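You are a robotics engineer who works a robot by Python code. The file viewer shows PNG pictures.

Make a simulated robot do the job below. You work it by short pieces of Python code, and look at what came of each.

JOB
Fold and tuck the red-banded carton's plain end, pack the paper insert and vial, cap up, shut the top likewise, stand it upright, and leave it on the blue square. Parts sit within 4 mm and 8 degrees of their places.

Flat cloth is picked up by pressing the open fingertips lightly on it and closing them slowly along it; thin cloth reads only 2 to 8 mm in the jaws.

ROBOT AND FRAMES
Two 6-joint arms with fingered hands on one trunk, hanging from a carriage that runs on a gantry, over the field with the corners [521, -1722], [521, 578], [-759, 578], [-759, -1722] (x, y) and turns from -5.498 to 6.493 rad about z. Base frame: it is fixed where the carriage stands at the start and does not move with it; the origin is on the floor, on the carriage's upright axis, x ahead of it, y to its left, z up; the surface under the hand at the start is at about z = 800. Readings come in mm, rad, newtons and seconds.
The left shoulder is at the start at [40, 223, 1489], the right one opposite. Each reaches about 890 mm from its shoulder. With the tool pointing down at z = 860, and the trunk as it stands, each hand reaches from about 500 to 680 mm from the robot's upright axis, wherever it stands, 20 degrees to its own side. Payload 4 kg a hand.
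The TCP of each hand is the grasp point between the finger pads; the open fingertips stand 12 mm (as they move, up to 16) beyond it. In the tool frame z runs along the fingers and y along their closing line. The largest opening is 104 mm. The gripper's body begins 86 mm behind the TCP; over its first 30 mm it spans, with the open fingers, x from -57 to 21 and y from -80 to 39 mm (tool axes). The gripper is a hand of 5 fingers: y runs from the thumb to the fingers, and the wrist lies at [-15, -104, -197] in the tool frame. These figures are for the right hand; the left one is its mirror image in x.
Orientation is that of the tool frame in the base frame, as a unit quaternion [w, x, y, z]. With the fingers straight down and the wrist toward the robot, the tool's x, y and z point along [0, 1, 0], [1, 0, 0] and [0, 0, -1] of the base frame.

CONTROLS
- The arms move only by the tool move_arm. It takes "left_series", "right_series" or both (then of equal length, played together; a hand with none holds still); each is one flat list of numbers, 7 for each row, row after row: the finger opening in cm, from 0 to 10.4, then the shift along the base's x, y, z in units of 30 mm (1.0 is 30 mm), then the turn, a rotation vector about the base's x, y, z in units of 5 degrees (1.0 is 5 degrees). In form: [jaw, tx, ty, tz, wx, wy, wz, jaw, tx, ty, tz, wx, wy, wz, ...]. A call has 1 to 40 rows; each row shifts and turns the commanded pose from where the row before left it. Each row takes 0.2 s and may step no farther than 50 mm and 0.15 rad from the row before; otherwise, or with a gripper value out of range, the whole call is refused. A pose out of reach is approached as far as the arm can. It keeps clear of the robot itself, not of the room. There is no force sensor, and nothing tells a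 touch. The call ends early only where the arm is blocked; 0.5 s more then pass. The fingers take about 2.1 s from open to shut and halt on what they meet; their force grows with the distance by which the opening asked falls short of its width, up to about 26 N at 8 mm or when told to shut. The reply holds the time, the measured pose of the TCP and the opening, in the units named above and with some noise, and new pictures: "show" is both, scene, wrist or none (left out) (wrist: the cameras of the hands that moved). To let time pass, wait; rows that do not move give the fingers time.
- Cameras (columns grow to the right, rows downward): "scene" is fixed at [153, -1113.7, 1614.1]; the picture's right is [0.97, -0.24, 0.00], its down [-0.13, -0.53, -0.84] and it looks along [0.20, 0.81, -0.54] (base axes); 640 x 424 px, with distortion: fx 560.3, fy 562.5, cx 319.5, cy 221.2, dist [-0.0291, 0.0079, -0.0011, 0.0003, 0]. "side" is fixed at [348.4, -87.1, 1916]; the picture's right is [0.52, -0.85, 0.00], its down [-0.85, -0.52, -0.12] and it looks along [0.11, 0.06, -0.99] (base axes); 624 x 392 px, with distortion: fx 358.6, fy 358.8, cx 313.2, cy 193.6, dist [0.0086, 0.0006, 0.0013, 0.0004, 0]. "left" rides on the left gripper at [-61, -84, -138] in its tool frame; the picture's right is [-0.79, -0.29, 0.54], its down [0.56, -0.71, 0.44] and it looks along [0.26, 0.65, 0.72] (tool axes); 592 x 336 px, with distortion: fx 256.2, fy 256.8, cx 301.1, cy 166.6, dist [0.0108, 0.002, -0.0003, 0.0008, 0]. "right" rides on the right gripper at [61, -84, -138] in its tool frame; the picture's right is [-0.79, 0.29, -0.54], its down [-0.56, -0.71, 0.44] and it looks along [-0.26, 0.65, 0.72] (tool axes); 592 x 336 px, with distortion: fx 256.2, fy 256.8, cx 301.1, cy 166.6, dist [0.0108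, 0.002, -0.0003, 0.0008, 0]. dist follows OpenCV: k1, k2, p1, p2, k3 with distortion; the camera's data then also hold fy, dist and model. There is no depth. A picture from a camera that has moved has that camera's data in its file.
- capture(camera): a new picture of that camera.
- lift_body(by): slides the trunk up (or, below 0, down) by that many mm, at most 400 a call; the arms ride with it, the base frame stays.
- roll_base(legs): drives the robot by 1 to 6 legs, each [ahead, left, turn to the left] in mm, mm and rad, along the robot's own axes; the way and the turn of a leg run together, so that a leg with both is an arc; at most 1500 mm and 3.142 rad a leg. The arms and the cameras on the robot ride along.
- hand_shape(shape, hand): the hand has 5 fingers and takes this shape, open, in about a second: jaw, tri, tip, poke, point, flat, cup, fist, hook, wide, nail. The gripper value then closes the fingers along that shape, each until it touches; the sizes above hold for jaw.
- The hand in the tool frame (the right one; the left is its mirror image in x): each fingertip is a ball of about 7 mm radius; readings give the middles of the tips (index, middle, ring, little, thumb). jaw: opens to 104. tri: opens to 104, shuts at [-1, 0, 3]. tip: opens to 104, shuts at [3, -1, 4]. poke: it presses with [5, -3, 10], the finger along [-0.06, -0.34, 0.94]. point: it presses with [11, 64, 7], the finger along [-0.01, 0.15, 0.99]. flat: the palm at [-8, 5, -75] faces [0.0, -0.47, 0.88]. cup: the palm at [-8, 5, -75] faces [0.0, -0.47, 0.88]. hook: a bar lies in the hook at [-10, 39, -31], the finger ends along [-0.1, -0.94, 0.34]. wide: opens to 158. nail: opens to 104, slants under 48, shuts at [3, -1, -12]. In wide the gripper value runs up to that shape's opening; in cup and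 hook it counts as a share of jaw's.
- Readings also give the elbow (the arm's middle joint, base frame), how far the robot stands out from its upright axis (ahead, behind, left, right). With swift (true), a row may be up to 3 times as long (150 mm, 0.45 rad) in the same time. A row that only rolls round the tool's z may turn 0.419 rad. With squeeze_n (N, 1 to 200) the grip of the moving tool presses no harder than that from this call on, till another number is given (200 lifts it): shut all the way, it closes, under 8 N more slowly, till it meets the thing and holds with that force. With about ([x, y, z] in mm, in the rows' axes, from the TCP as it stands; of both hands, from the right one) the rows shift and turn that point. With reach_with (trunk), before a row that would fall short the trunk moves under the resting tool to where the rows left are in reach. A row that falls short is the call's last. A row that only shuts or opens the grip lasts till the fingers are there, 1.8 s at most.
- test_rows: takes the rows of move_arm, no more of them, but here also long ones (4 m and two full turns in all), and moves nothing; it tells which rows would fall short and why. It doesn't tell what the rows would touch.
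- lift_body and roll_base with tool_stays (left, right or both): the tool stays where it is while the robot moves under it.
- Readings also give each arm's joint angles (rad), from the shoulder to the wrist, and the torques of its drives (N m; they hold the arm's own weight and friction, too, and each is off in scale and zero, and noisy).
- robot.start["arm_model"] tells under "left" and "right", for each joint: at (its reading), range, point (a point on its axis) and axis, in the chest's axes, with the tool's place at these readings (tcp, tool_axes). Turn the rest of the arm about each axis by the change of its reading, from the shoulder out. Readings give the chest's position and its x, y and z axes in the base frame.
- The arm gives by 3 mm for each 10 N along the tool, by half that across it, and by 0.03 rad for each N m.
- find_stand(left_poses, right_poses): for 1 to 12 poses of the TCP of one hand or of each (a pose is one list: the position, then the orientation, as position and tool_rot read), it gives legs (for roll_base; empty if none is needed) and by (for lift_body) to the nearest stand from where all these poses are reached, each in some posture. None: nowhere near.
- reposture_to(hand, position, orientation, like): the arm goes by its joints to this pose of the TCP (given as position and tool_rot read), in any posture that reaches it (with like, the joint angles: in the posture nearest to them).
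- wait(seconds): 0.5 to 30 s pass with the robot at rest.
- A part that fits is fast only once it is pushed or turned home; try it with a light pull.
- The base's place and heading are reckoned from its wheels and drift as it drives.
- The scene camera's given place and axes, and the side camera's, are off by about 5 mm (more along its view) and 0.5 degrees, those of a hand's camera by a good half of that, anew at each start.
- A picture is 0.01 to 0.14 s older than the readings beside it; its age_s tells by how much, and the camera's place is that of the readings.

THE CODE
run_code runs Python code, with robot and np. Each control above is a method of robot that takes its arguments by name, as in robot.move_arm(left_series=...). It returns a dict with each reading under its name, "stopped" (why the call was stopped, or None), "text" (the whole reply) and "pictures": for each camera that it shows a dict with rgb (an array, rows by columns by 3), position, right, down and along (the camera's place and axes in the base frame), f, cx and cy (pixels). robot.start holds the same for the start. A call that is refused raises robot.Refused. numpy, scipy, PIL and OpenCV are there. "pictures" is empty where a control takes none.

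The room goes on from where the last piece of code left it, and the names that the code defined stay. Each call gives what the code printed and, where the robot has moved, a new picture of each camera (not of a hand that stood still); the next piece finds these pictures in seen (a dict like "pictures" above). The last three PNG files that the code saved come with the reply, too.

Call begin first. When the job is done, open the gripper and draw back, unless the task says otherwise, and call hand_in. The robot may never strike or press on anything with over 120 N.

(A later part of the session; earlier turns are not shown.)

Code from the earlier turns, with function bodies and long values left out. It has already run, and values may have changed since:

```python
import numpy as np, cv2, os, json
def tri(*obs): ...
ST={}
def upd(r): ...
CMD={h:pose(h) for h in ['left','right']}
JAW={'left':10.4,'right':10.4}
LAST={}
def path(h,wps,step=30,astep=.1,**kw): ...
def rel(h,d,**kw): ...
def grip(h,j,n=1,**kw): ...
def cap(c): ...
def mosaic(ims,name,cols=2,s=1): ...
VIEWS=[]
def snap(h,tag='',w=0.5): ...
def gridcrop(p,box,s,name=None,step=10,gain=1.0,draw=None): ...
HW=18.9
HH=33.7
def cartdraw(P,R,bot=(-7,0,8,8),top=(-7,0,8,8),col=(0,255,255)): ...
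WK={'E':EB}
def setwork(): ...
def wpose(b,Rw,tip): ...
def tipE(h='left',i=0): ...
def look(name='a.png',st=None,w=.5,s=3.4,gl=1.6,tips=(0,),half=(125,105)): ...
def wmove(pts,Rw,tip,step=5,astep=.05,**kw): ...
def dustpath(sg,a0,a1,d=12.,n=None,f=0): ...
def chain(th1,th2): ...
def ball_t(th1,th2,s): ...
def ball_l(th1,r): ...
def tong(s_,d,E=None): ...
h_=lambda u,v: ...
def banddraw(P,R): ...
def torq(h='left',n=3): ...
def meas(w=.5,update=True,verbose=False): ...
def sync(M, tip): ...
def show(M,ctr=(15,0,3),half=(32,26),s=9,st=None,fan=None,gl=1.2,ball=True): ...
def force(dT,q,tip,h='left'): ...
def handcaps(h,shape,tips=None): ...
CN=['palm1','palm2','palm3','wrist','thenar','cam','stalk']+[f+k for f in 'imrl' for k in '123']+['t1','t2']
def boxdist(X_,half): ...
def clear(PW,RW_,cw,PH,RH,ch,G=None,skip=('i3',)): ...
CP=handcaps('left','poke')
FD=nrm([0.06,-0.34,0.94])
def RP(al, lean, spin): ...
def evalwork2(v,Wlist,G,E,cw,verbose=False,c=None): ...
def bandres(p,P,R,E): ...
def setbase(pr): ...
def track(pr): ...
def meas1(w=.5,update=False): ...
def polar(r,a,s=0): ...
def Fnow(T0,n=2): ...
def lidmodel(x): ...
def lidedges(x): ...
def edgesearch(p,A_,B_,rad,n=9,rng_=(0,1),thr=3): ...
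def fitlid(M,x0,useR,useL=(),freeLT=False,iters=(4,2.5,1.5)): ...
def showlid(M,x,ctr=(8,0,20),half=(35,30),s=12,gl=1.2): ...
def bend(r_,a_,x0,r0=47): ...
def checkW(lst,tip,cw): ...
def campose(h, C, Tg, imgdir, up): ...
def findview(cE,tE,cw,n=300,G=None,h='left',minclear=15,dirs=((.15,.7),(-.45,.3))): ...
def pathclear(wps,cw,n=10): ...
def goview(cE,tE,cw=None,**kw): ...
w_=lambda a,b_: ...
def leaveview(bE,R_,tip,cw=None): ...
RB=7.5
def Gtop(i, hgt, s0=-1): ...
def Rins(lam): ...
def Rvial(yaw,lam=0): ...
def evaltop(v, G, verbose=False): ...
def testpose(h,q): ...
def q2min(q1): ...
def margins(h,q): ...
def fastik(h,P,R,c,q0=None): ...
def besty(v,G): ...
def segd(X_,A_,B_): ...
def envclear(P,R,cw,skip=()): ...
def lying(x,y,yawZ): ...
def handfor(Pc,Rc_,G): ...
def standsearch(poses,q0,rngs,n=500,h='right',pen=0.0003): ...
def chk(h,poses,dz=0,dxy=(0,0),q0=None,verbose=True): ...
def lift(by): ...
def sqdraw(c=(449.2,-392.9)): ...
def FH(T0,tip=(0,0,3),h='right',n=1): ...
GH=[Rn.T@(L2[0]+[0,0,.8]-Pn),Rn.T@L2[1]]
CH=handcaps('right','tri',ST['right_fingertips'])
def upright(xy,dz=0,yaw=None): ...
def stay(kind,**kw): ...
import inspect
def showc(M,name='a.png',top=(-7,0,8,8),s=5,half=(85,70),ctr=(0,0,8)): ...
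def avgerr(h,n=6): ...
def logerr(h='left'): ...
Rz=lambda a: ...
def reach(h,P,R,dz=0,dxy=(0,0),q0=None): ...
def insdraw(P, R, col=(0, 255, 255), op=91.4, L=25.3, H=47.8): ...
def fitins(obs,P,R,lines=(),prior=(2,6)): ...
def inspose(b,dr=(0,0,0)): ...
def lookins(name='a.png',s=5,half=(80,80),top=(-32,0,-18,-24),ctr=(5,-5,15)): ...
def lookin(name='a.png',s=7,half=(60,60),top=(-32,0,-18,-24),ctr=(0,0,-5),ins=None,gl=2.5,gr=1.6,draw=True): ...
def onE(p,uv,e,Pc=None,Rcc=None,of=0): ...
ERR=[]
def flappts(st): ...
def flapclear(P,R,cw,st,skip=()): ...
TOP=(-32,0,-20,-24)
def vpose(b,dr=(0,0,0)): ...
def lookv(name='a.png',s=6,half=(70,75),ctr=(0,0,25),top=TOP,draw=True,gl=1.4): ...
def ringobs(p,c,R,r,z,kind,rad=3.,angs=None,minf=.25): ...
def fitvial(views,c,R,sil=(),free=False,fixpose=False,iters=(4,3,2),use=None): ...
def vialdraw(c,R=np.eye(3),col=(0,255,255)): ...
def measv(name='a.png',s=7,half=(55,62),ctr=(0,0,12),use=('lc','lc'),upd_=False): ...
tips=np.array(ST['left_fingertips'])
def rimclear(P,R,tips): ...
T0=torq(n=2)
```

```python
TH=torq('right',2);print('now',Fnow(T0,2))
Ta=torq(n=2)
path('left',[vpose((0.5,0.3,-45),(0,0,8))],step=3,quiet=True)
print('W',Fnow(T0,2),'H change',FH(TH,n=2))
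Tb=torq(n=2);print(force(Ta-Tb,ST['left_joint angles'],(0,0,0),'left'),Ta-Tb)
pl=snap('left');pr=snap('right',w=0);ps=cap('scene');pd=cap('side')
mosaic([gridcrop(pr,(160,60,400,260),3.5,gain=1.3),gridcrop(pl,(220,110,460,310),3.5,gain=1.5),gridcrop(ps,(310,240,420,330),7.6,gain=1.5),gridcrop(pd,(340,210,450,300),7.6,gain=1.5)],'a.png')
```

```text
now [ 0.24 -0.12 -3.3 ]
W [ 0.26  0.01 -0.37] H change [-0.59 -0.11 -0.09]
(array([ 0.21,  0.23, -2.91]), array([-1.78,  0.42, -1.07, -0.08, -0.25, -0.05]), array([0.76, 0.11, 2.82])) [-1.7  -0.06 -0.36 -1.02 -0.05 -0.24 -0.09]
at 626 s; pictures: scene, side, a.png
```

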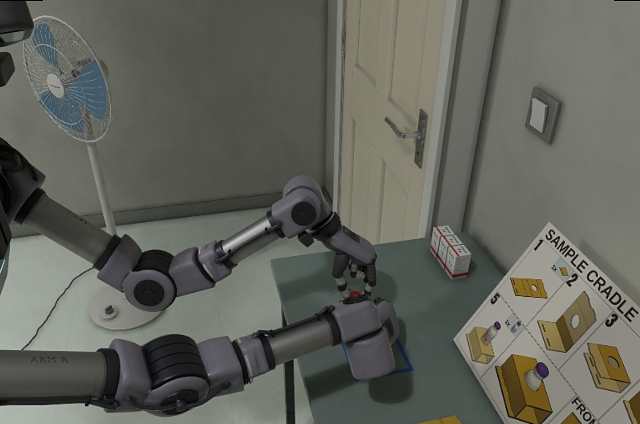

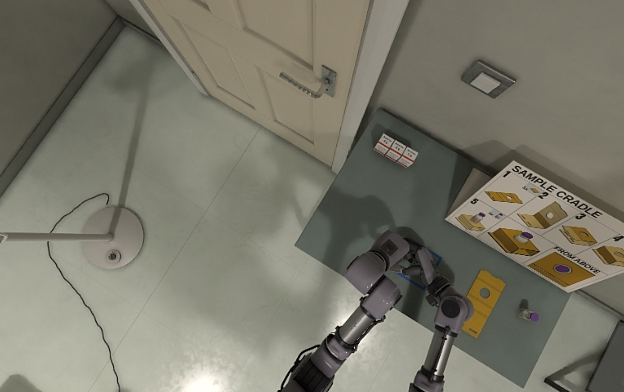

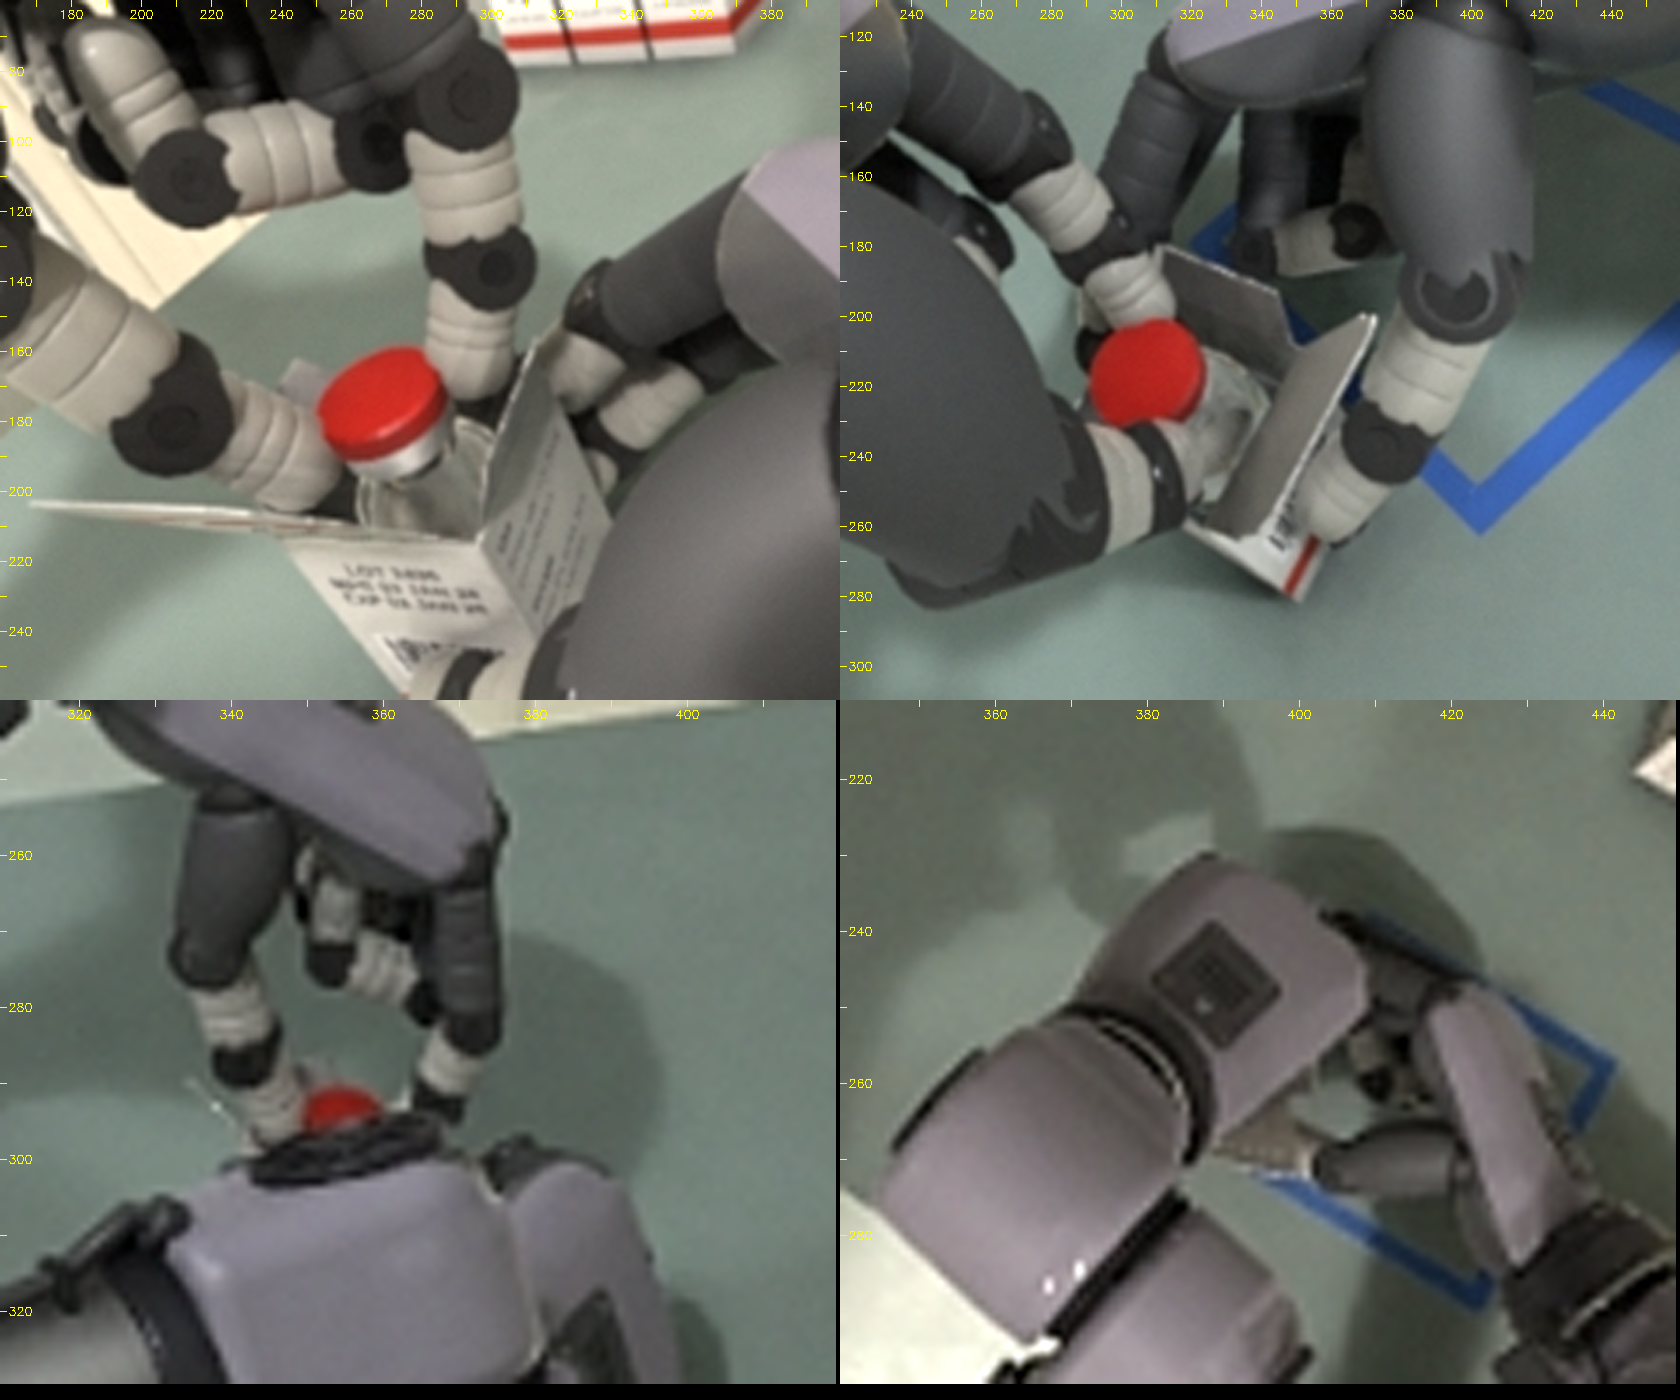

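```python
path('left',[vpose((0.9,-0.2,-45.5),(0,0,8))],step=3,quiet=True);print(Fnow(T0,1))
grip('left',2.5,2)
print(Fnow(T0,1),ST['left_fingertips'][0],ST['left_fingertips'][4])
rel('left',[0,0,25],step=6)
pl=snap('left');pr=snap('right',w=0);LAST['pl'],LAST['pr']=pl,pr
Pc,Rcc=pr['P']+pr['R']@GH[0],pr['R']@GH[1]
dr=cartdraw(Pc,Rcc,bot=None,top=TOP)+vialdraw(Pc+Rcc@[0.5,1.5,-HH+1.4],Rcc,(255,0,255))[:1]
mosaic([gridcrop(pr,(215,135,335,245),7,gain=1.3,draw=dr),gridcrop(pl,(270,180,390,290),7,gain=1.6,draw=dr)],'a.png')
```

```text
[ 0.22  0.01 -0.24]
left P [ 432.1 -300.5  879.4] err [ 0.47 -0.1  -1.22] rot err deg [ 0.33 -0.07 -0.2 ] w 22.5 q [0.752, -0.232, 0.0, 1.344, 0.077, -1.482, -0.115]
[ 0.05 -0.02 -0.86] [-7.5, 18.4, 4.0] [-0.2, -17.2, 3.3]
left P [ 431.8 -299.3  904.8] err [ 0.17  1.1  -0.82] rot err deg [ 0.31 -0.23 -0.18] w 25.4 q [0.785, -0.237, 0.0, 1.37, 0.073, -1.538, -0.103]
at 631 s; pictures: scene, left, side, a.png
```

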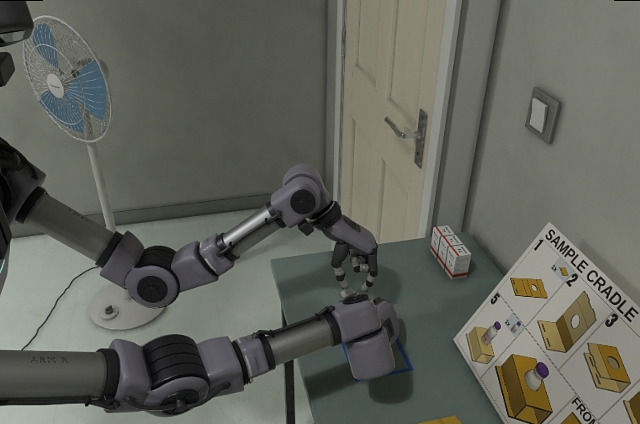

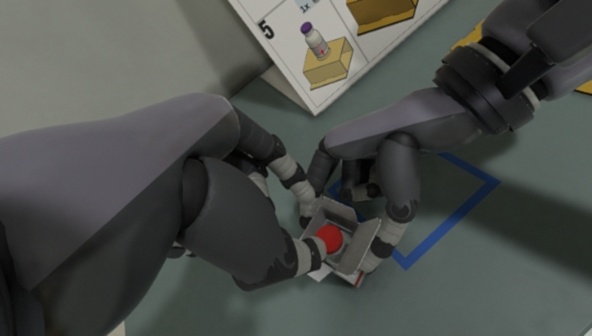

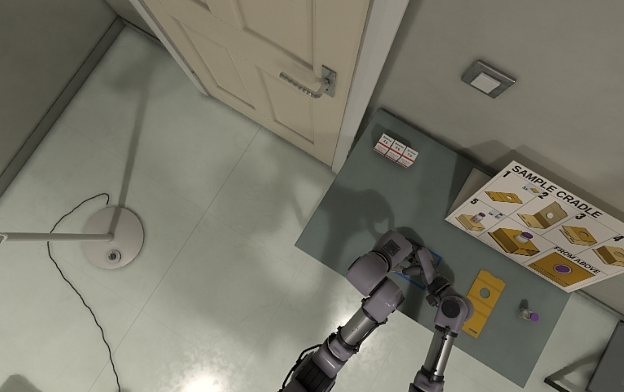

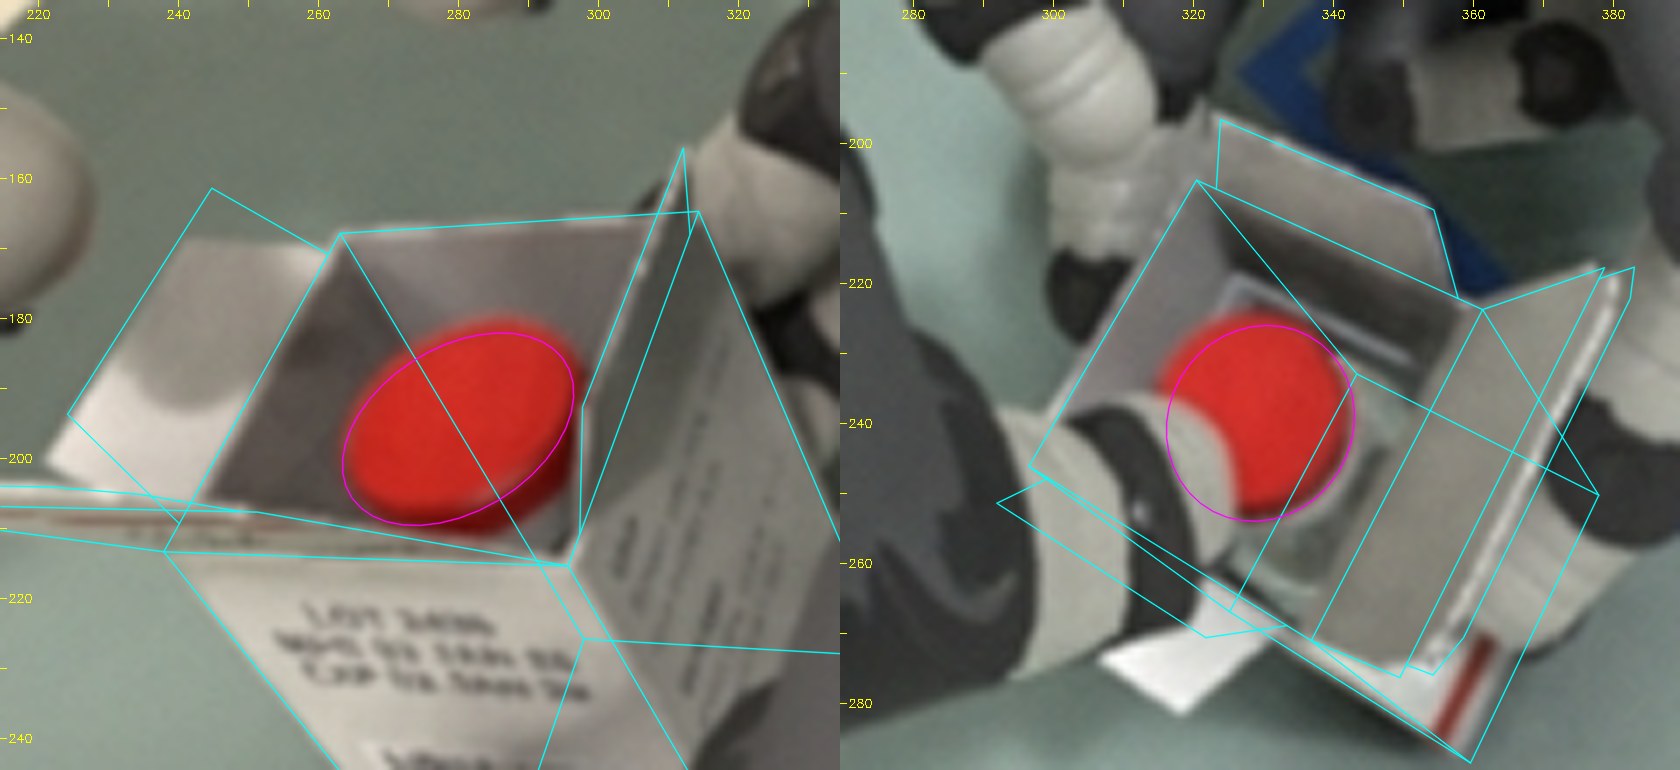

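```python
E_=lambda X: Rcc.T@(X-Pc)-[0,0,HH]
X,e_=tri((pr,(221,200)),(pl,(318.5,281.5)));print('flap corner',E_(X),e_,np.degrees(np.arctan2(E_(X)[1]-HW,E_(X)[2])))
(c1,R1),x=fitvial([pl,pr],Pc+Rcc@[1,0.5,-HH+1.4],Rcc,use=('c','c'),iters=(3,2));print('cap top',E_(c1+R1@[0,0,59.5]))
wp=[(CMD['left'][0]+[0,10,50],CMD['left'][1])];path('left',wp,step=15,quiet=True)
upd(robot.hand_shape(shape='poke',hand='left'));JAW['left']=10.4
print(ST['left_fingertips'],ST['left_gripper_width'])
```

```text
flap corner [-13.4   31.3    5.64] [0.27 0.27] 65.53069547173273
vial fit [-1.56  0.39  1.02 -0.16  2.33 10.5  15.1  11.  ] [(0, 16), (0, 22)] rms 0.32 []
cap top [ 1.86  1.06 -5.53]
[[-5.7, 5.7, 4.9], [9.5, -2.7, -42.6], [25.3, -7.5, -50.4], [42.5, -9.4, -56.7], [-9.1, -0.2, -38.2]] 0.0
at 634 s; pictures: scene, left, side
```

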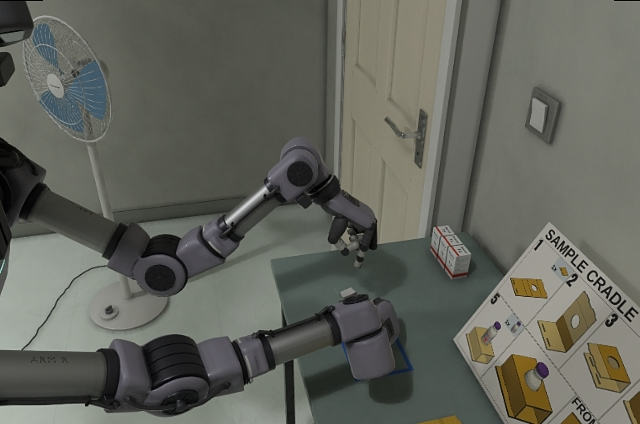

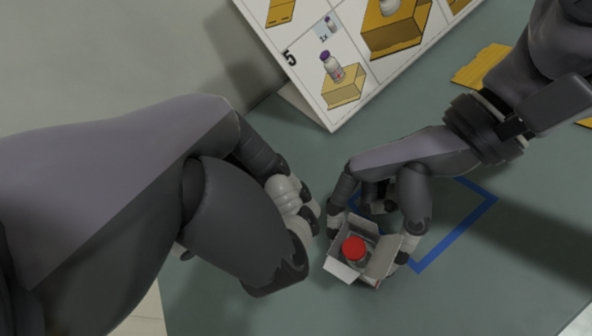

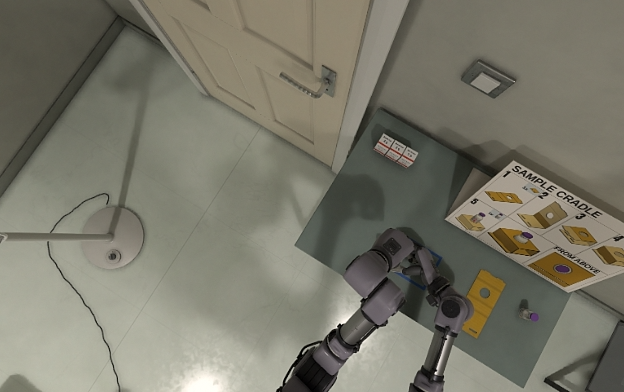

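```python
upd(robot.wait(seconds=1));print(ST['left_fingertips'],ST['left_gripper_width'])
grip('left',0,3);print(ST['left_fingertips'],ST['left_gripper_width'])
print([ (v['tips'][0]) for v in VIEWS if v['h']=='left' and abs(v['tips'][4][2]+40)<6][-8:])
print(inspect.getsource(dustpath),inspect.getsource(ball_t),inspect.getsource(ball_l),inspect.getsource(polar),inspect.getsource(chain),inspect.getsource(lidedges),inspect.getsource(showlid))
```

```text
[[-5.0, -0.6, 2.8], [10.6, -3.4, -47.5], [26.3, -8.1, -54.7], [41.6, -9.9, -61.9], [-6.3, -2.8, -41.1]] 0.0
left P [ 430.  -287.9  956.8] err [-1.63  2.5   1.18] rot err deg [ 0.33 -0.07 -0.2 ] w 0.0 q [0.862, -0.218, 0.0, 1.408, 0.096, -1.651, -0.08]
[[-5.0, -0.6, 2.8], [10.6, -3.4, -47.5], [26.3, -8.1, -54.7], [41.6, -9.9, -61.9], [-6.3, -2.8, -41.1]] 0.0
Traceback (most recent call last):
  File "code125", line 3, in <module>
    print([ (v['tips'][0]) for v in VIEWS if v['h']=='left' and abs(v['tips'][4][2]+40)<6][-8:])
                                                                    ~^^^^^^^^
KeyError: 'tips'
at 635 s; pictures: scene, side
```

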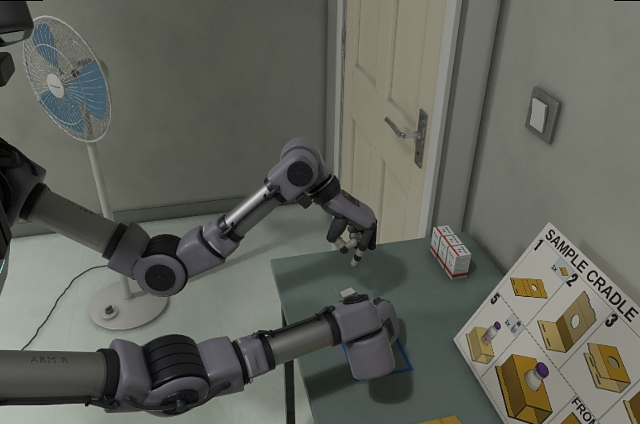

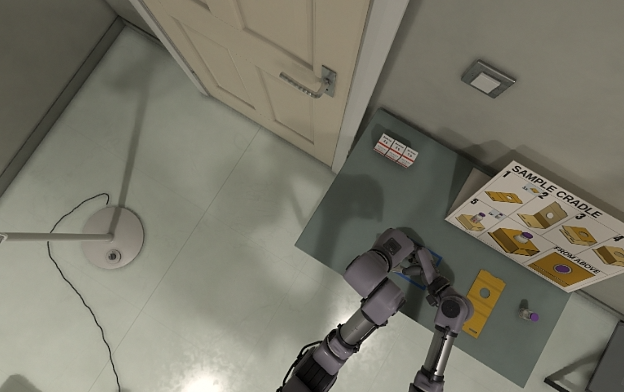

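```python
print(RB,FD,CN,np.mean(ERR,0))
POKE=np.array([-4.8,0,2.7])
for R_ in [RP(10,10,-30),RP(0,0,0),RP(0,0,-30),RP(0,20,0),RP(0,30,-10)]:
    print('--')
    checkW([((0,42,-2),R_),((0,33,1),R_),((0,27,12),R_),((0,8,5),R_),((0,-32,11),R_),((0,-8,5),R_)],POKE,CP)
```

```text
7.5 [ 0.06 -0.34  0.94] ['palm1', 'palm2', 'palm3', 'wrist', 'thenar', 'cam', 'stalk', 'i1', 'i2', 'i3', 'm1', 'm2', 'm3', 'r1', 'r2', 'r3', 'l1', 'l2', 'l3', 't1', 't2'] [ 0.19  0.89 -0.77  0.25 -0.19 -0.09  1.41  1.05 -1.79]
--
[ 0 42 -2] [ 0.55  0.06  0.    1.54  0.81 -1.26 -0.45] e 0.000/0.000 m 0.46 {'hh': ('38.3', 'i3', 'i3'), 'cart': ('19.3', 'i2'), 'zW': 858, 'zH': 809, 'xmax': 499}
[ 0 33  1] [ 0.56  0.04  0.    1.53  0.79 -1.26 -0.44] e 0.000/0.000 m 0.74 {'hh': ('33.9', 'i3', 'i3'), 'cart': ('13.4', 'i2'), 'zW': 861, 'zH': 809, 'xmax': 499}
[ 0 27 12] [ 0.58  0.03  0.    1.54  0.77 -1.28 -0.43] e 0.000/0.000 m 0.73 {'hh': ('38.5', 'i3', 'i3'), 'cart': ('19.3', 'i2'), 'zW': 872, 'zH': 809, 'xmax': 499}
[0 8 5] [ 0.59 -0.02  0.    1.5   0.73 -1.26 -0.45] e 0.000/0.000 m 0.68 {'hh': ('27.1', 'i3', 'i3'), 'cart': ('10.4', 'i2'), 'zW': 865, 'zH': 809, 'xmax': 499}
[  0 -32  11] [ 0.64 -0.11  0.    1.43  0.64 -1.23 -0.45] e 0.000/0.000 m 0.47 {'hh': ('17.2', 'm1', 'i1'), 'cart': ('15.5', 't1'), 'zW': 870, 'zH': 809, 'xmax': 499}
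[ 0 -8  5] [ 0.61 -0.06  0.    1.47  0.7  -1.24 -0.45] e 0.000/0.000 m 0.59 {'hh': ('25.9', 'i3', 'i2'), 'cart': ('9.8', 't1'), 'zW': 865, 'zH': 809, 'xmax': 499}
--
[ 0 42 -2] [ 0.79  0.08  0.    1.22  0.98 -1.56 -1.03] e 0.000/0.000 m 0.39 {'hh': ('38.4', 'i3', 'i3'), 'cart': ('17.4', 'i2'), 'zW': 858, 'zH': 809, 'xmax': 499}
[ 0 33  1] [ 0.8   0.07  0.    1.21  0.97 -1.56 -1.03] e 0.000/0.000 m 0.45 {'hh': ('33.9', 'i3', 'i3'), 'cart': ('11.9', 'i2'), 'zW': 861, 'zH': 809, 'xmax': 499}
[ 0 27 12] [ 0.81  0.05  0.    1.22  0.95 -1.57 -1.  ] e 0.000/0.000 m 0.44 {'hh': ('38.5', 'i3', 'i3'), 'cart': ('18.7', 'i2'), 'zW': 872, 'zH': 809, 'xmax': 499}
[0 8 5] [ 0.83  0.02  0.    1.17  0.92 -1.54 -1.03] e 0.000/0.000 m 0.47 {'hh': ('27.0', 'i3', 'i3'), 'cart': ('10.5', 'i2'), 'zW': 864, 'zH': 809, 'xmax': 499}
[  0 -32  11] [ 0.89 -0.06  0.    1.07  0.85 -1.49 -1.03] e 0.000/0.000 m 0.52 {'hh': ('9.2', 'm1', 'palm1'), 'cart': ('18.7', 't1'), 'zW': 870, 'zH': 809, 'xmax': 500}
[ 0 -8  5] [ 0.85 -0.01  0.    1.13  0.89 -1.52 -1.03] e 0.000/0.000 m 0.49 {'hh': ('19.6', 'm1', 'palm1'), 'cart': ('10.4', 'i2'), 'zW': 864, 'zH': 809, 'xmax': 499}
--
[ 0 42 -2] [ 0.54 -0.03  0.    1.61  0.58 -1.31 -0.58] e 0.000/0.000 m 0.40 {'hh': ('38.3', 'i3', 'i3'), 'cart': ('17.3', 'i2'), 'zW': 858, 'zH': 809, 'xmax': 499}
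[ 0 33  1] [ 0.55 -0.05  0.    1.6   0.55 -1.31 -0.58] e 0.000/0.000 m 0.54 {'hh': ('33.8', 'i3', 'i3'), 'cart': ('11.9', 'i2'), 'zW': 861, 'zH': 809, 'xmax': 499}
[ 0 27 12] [ 0.57 -0.07  0.    1.6   0.53 -1.32 -0.57] e 0.000/0.000 m 0.51 {'hh': ('38.5', 'i3', 'i3'), 'cart': ('18.7', 'i2'), 'zW': 872, 'zH': 809, 'xmax': 499}
[0 8 5] [ 0.58 -0.11  0.    1.55  0.49 -1.29 -0.59] e 0.000/0.000 m 0.39 {'hh': ('27.0', 'i3', 'i3'), 'cart': ('10.5', 'i2'), 'zW': 864, 'zH': 809, 'xmax': 499}
[  0 -32  11] [ 0.63 -0.2   0.    1.47  0.41 -1.26 -0.59] e 0.000/0.000 m 0.19 {'hh': ('15.4', 'm1', 'palm1'), 'cart': ('17.9', 't1'), 'zW': 870, 'zH': 809, 'xmax': 499}
[ 0 -8  5] [ 0.6  -0.15  0.    1.52  0.46 -1.28 -0.59] e 0.000/0.000 m 0.31 {'hh': ('25.8', 'i3', 'i2'), 'cart': ('10.4', 'i2'), 'zW': 864, 'zH': 809, 'xmax': 499}
--
[ 0 42 -2] [ 0.71  0.2   0.    1.16  1.42 -1.39 -1.2 ] e 0.000/0.000 m 0.41 {'hh': ('38.3', 'i3', 'i3'), 'cart': ('21.3', 'i2'), 'zW': 858, 'zH': 809, 'xmax': 499}
[ 0 33  1] [ 0.72  0.18  0.    1.16  1.4  -1.38 -1.19] e 0.000/0.000 m 0.62 {'hh': ('33.9', 'i3', 'i3'), 'cart': ('14.9', 'i2'), 'zW': 861, 'zH': 809, 'xmax': 499}
[ 0 27 12] [ 0.73  0.17  0.    1.18  1.39 -1.39 -1.16] e 0.000/0.000 m 0.62 {'hh': ('38.5', 'i3', 'i3'), 'cart': ('19.8', 'i2'), 'zW': 872, 'zH': 809, 'xmax': 499}
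[0 8 5] [ 0.75  0.13  0.    1.13  1.36 -1.37 -1.19] e 0.000/0.000 m 0.64 {'hh': ('27.1', 'i3', 'i3'), 'cart': ('9.9', 'i2'), 'zW': 865, 'zH': 809, 'xmax': 499}
[  0 -32  11] [ 0.8   0.05  0.    1.07  1.29 -1.33 -1.2 ] e 0.000/0.000 m 0.67 {'hh': ('17.7', 'i3', 'palm1'), 'cart': ('7.5', 't1'), 'zW': 870, 'zH': 809, 'xmax': 499}
[ 0 -8  5] [ 0.77  0.1   0.    1.11  1.33 -1.35 -1.2 ] e 0.000/0.000 m 0.65 {'hh': ('25.9', 'i3', 'i2'), 'cart': ('3.6', 't1'), 'zW': 865, 'zH': 809, 'xmax': 499}
--
[ 0 42 -2] [ 0.58  0.23  0.    1.25  1.6  -1.18 -1.16] e 0.000/0.000 m 0.43 {'hh': ('38.3', 'i3', 'i3'), 'cart': ('23.0', 'i2'), 'zW': 851, 'zH': 809, 'xmax': 499}
[ 0 33  1] [ 0.59  0.21  0.    1.25  1.57 -1.17 -1.15] e 0.000/0.000 m 0.84 {'hh': ('33.9', 'i3', 'i3'), 'cart': ('16.1', 'i2'), 'zW': 854, 'zH': 809, 'xmax': 499}
[ 0 27 12] [ 0.6   0.2   0.    1.28  1.55 -1.17 -1.12] e 0.000/0.000 m 0.84 {'hh': ('38.5', 'i3', 'i3'), 'cart': ('20.0', 'i2'), 'zW': 865, 'zH': 809, 'xmax': 499}
[0 8 5] [ 0.62  0.16  0.    1.24  1.52 -1.16 -1.14] e 0.000/0.000 m 0.85 {'hh': ('27.1', 'i3', 'i3'), 'cart': ('9.0', 'i2'), 'zW': 858, 'zH': 809, 'xmax': 499}
[  0 -32  11] [ 0.66  0.08  0.    1.2   1.44 -1.14 -1.14] e 0.000/0.000 m 0.87 {'hh': ('17.6', 'i3', 'palm1'), 'cart': ('1.4', 't1'), 'zW': 864, 'zH': 809, 'xmax': 499}
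[ 0 -8  5] [ 0.63  0.13  0.    1.22  1.49 -1.15 -1.15] e 0.000/0.000 m 0.86 {'hh': ('25.9', 'i3', 'i2'), 'cart': ('-0.9', 't1'), 'zW': 858, 'zH': 809, 'xmax': 499}
at 635 s; pictures: none, as the robot has not moved
```

```python
CMD['left']=(CMD['left'][0]+[0,0.7,0],CMD['left'][1]);ERR=[]
setwork();Rw=RP(0,20,0)
wp=[wpose((0,46,60),Rw,POKE),wpose((0,46,15),Rw,POKE),wpose((0,45,0),Rw,POKE)]
path('left',wp,step=12,astep=.07);logerr()
T0=torq(n=2);print(tipE())
def arc(a): a=np.radians(a);return [0,18.9+13.4*np.sin(a)+7.5*.94,13.4*np.cos(a)-7.5*.5]
for pts in [[(0,39.5,0.5),arc(60)],[arc(50),arc(40)],[arc(28),arc(15),arc(0)]]:
    wmove(pts,Rw,POKE,step=3);print(Fnow(T0,1),tipE());logerr()
ims=look('a.png',st=(-32,0,-20,0),s=5,half=(80,70),gl=1.4)
```

```text
left P [ 418.4 -259.3  869.4] err [-0.57  0.37  0.2 ] rot err deg [ 0.07 -0.35  0.02] w 0.0 q [0.709, 0.204, 0.0, 1.168, 1.429, -1.389, -1.203]
[-0.12 45.46 -0.68]
[ 0.13 -0.32  0.23] [ 0.07 37.34  1.61]
[-0.14  0.34  0.44] [ 0.68 34.46  5.69]
[-0.14 -0.95  0.17] [ 0.22 25.95  8.83]
tip [array([ 0.19, 25.96,  8.8 ])] H w 30.4
at 646 s; pictures: scene, left, side, a.png
```

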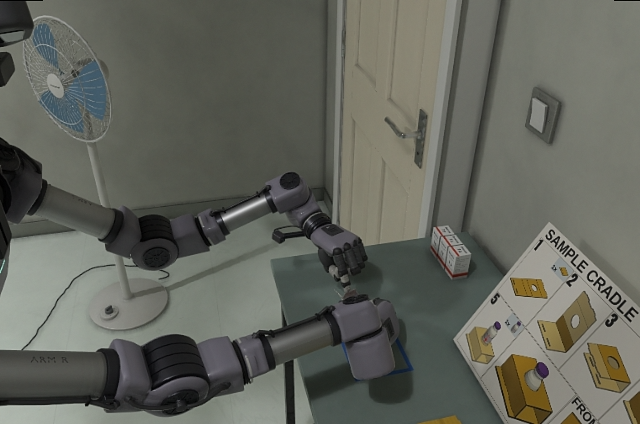

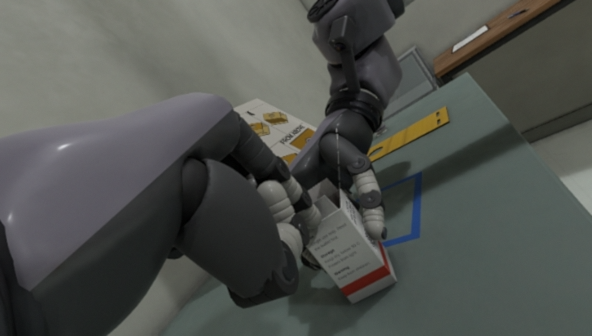

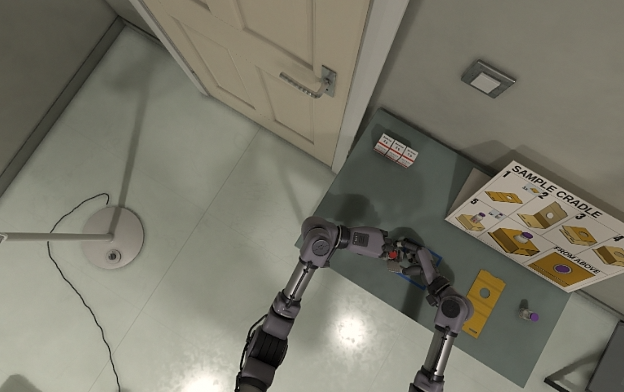

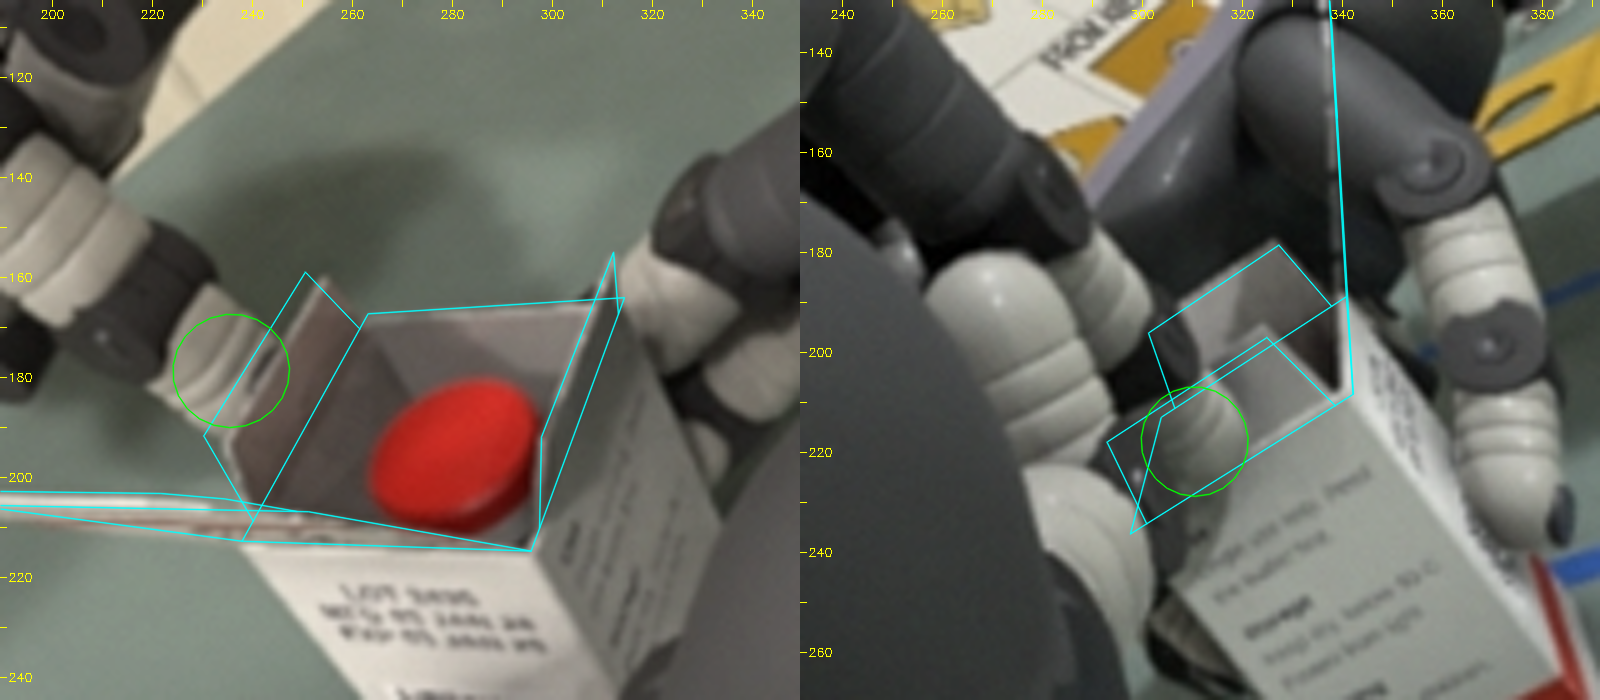

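```python
for a0,a1 in [(10,45),(55,80),(86,92)]:
    wmove(dustpath(1,a0,a1,n=3),Rw,POKE,step=3);print(a1,Fnow(T0,1),tipE());logerr()
wmove([(0,12,22)],Rw,POKE,step=6)
ims1=look(None,st=(-32,0,-20,90),s=5,half=(80,70),gl=1.4)
Rw2=RP(10,10,-30)
wp=[wpose((2,0,36),Rw2,POKE),wpose((2,-33,30),Rw2,POKE),wpose((1,-33,12),Rw2,POKE)]
for w in wp: print(clear(*w,CP,*CMD['right'],CH,GH),flapclear(*w,CP,(-32,0,-20,90)))
path('left',wp,step=8,astep=.06);logerr()
ims2=look(None,st=(-32,0,-20,90),s=5,half=(80,70),gl=1.4)
mosaic(ims1+ims2,'a.png')
```

```text
45 [ 0.13 -0.58  0.16] [ 0.12 17.42 10.07]
80 [ 0.05 -0.76  0.31] [-0.33 11.29  7.35]
92 [-0.02 -1.33 -0.58] [0.03 9.49 6.1 ]
tip [array([ 1.1 , 12.83, 20.27])] H w 31.6
{'hh': (np.float64(43.0), 'i3', 'i1'), 'cart': (np.float64(41.4), 'i2'), 'zW': 896, 'zH': 809, 'xmax': 499} {'lid': (24, 't1'), 'ton': (25, 't1'), 'd-': (25, 'i3'), 'd+': (29, 'i3')}
{'hh': (np.float64(16.5), 'i3', 'palm1'), 'cart': (np.float64(34.7), 't1'), 'zW': 890, 'zH': 809, 'xmax': 499} {'lid': (18, 'thenar'), 'ton': (17, 'thenar'), 'd-': (13, 'i3'), 'd+': (35, 't1')}
{'hh': (np.float64(15.7), 'i3', 'palm1'), 'cart': (np.float64(16.7), 't1'), 'zW': 872, 'zH': 809, 'xmax': 499} {'lid': (6, 'thenar'), 'ton': (6, 'thenar'), 'd-': (2, 'i3'), 'd+': (18, 't1')}
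left P [ 445.9 -330.4  878.7] err [ 0.08  0.47 -1.52] rot err deg [ 0.29 -0.23  0.  ] w 0.0 q [0.646, -0.112, 0.0, 1.415, 0.641, -1.225, -0.457]
tip [array([  0.59, -31.43,  10.86])] H w 31.6
at 657 s; pictures: scene, left, side, a.png
```

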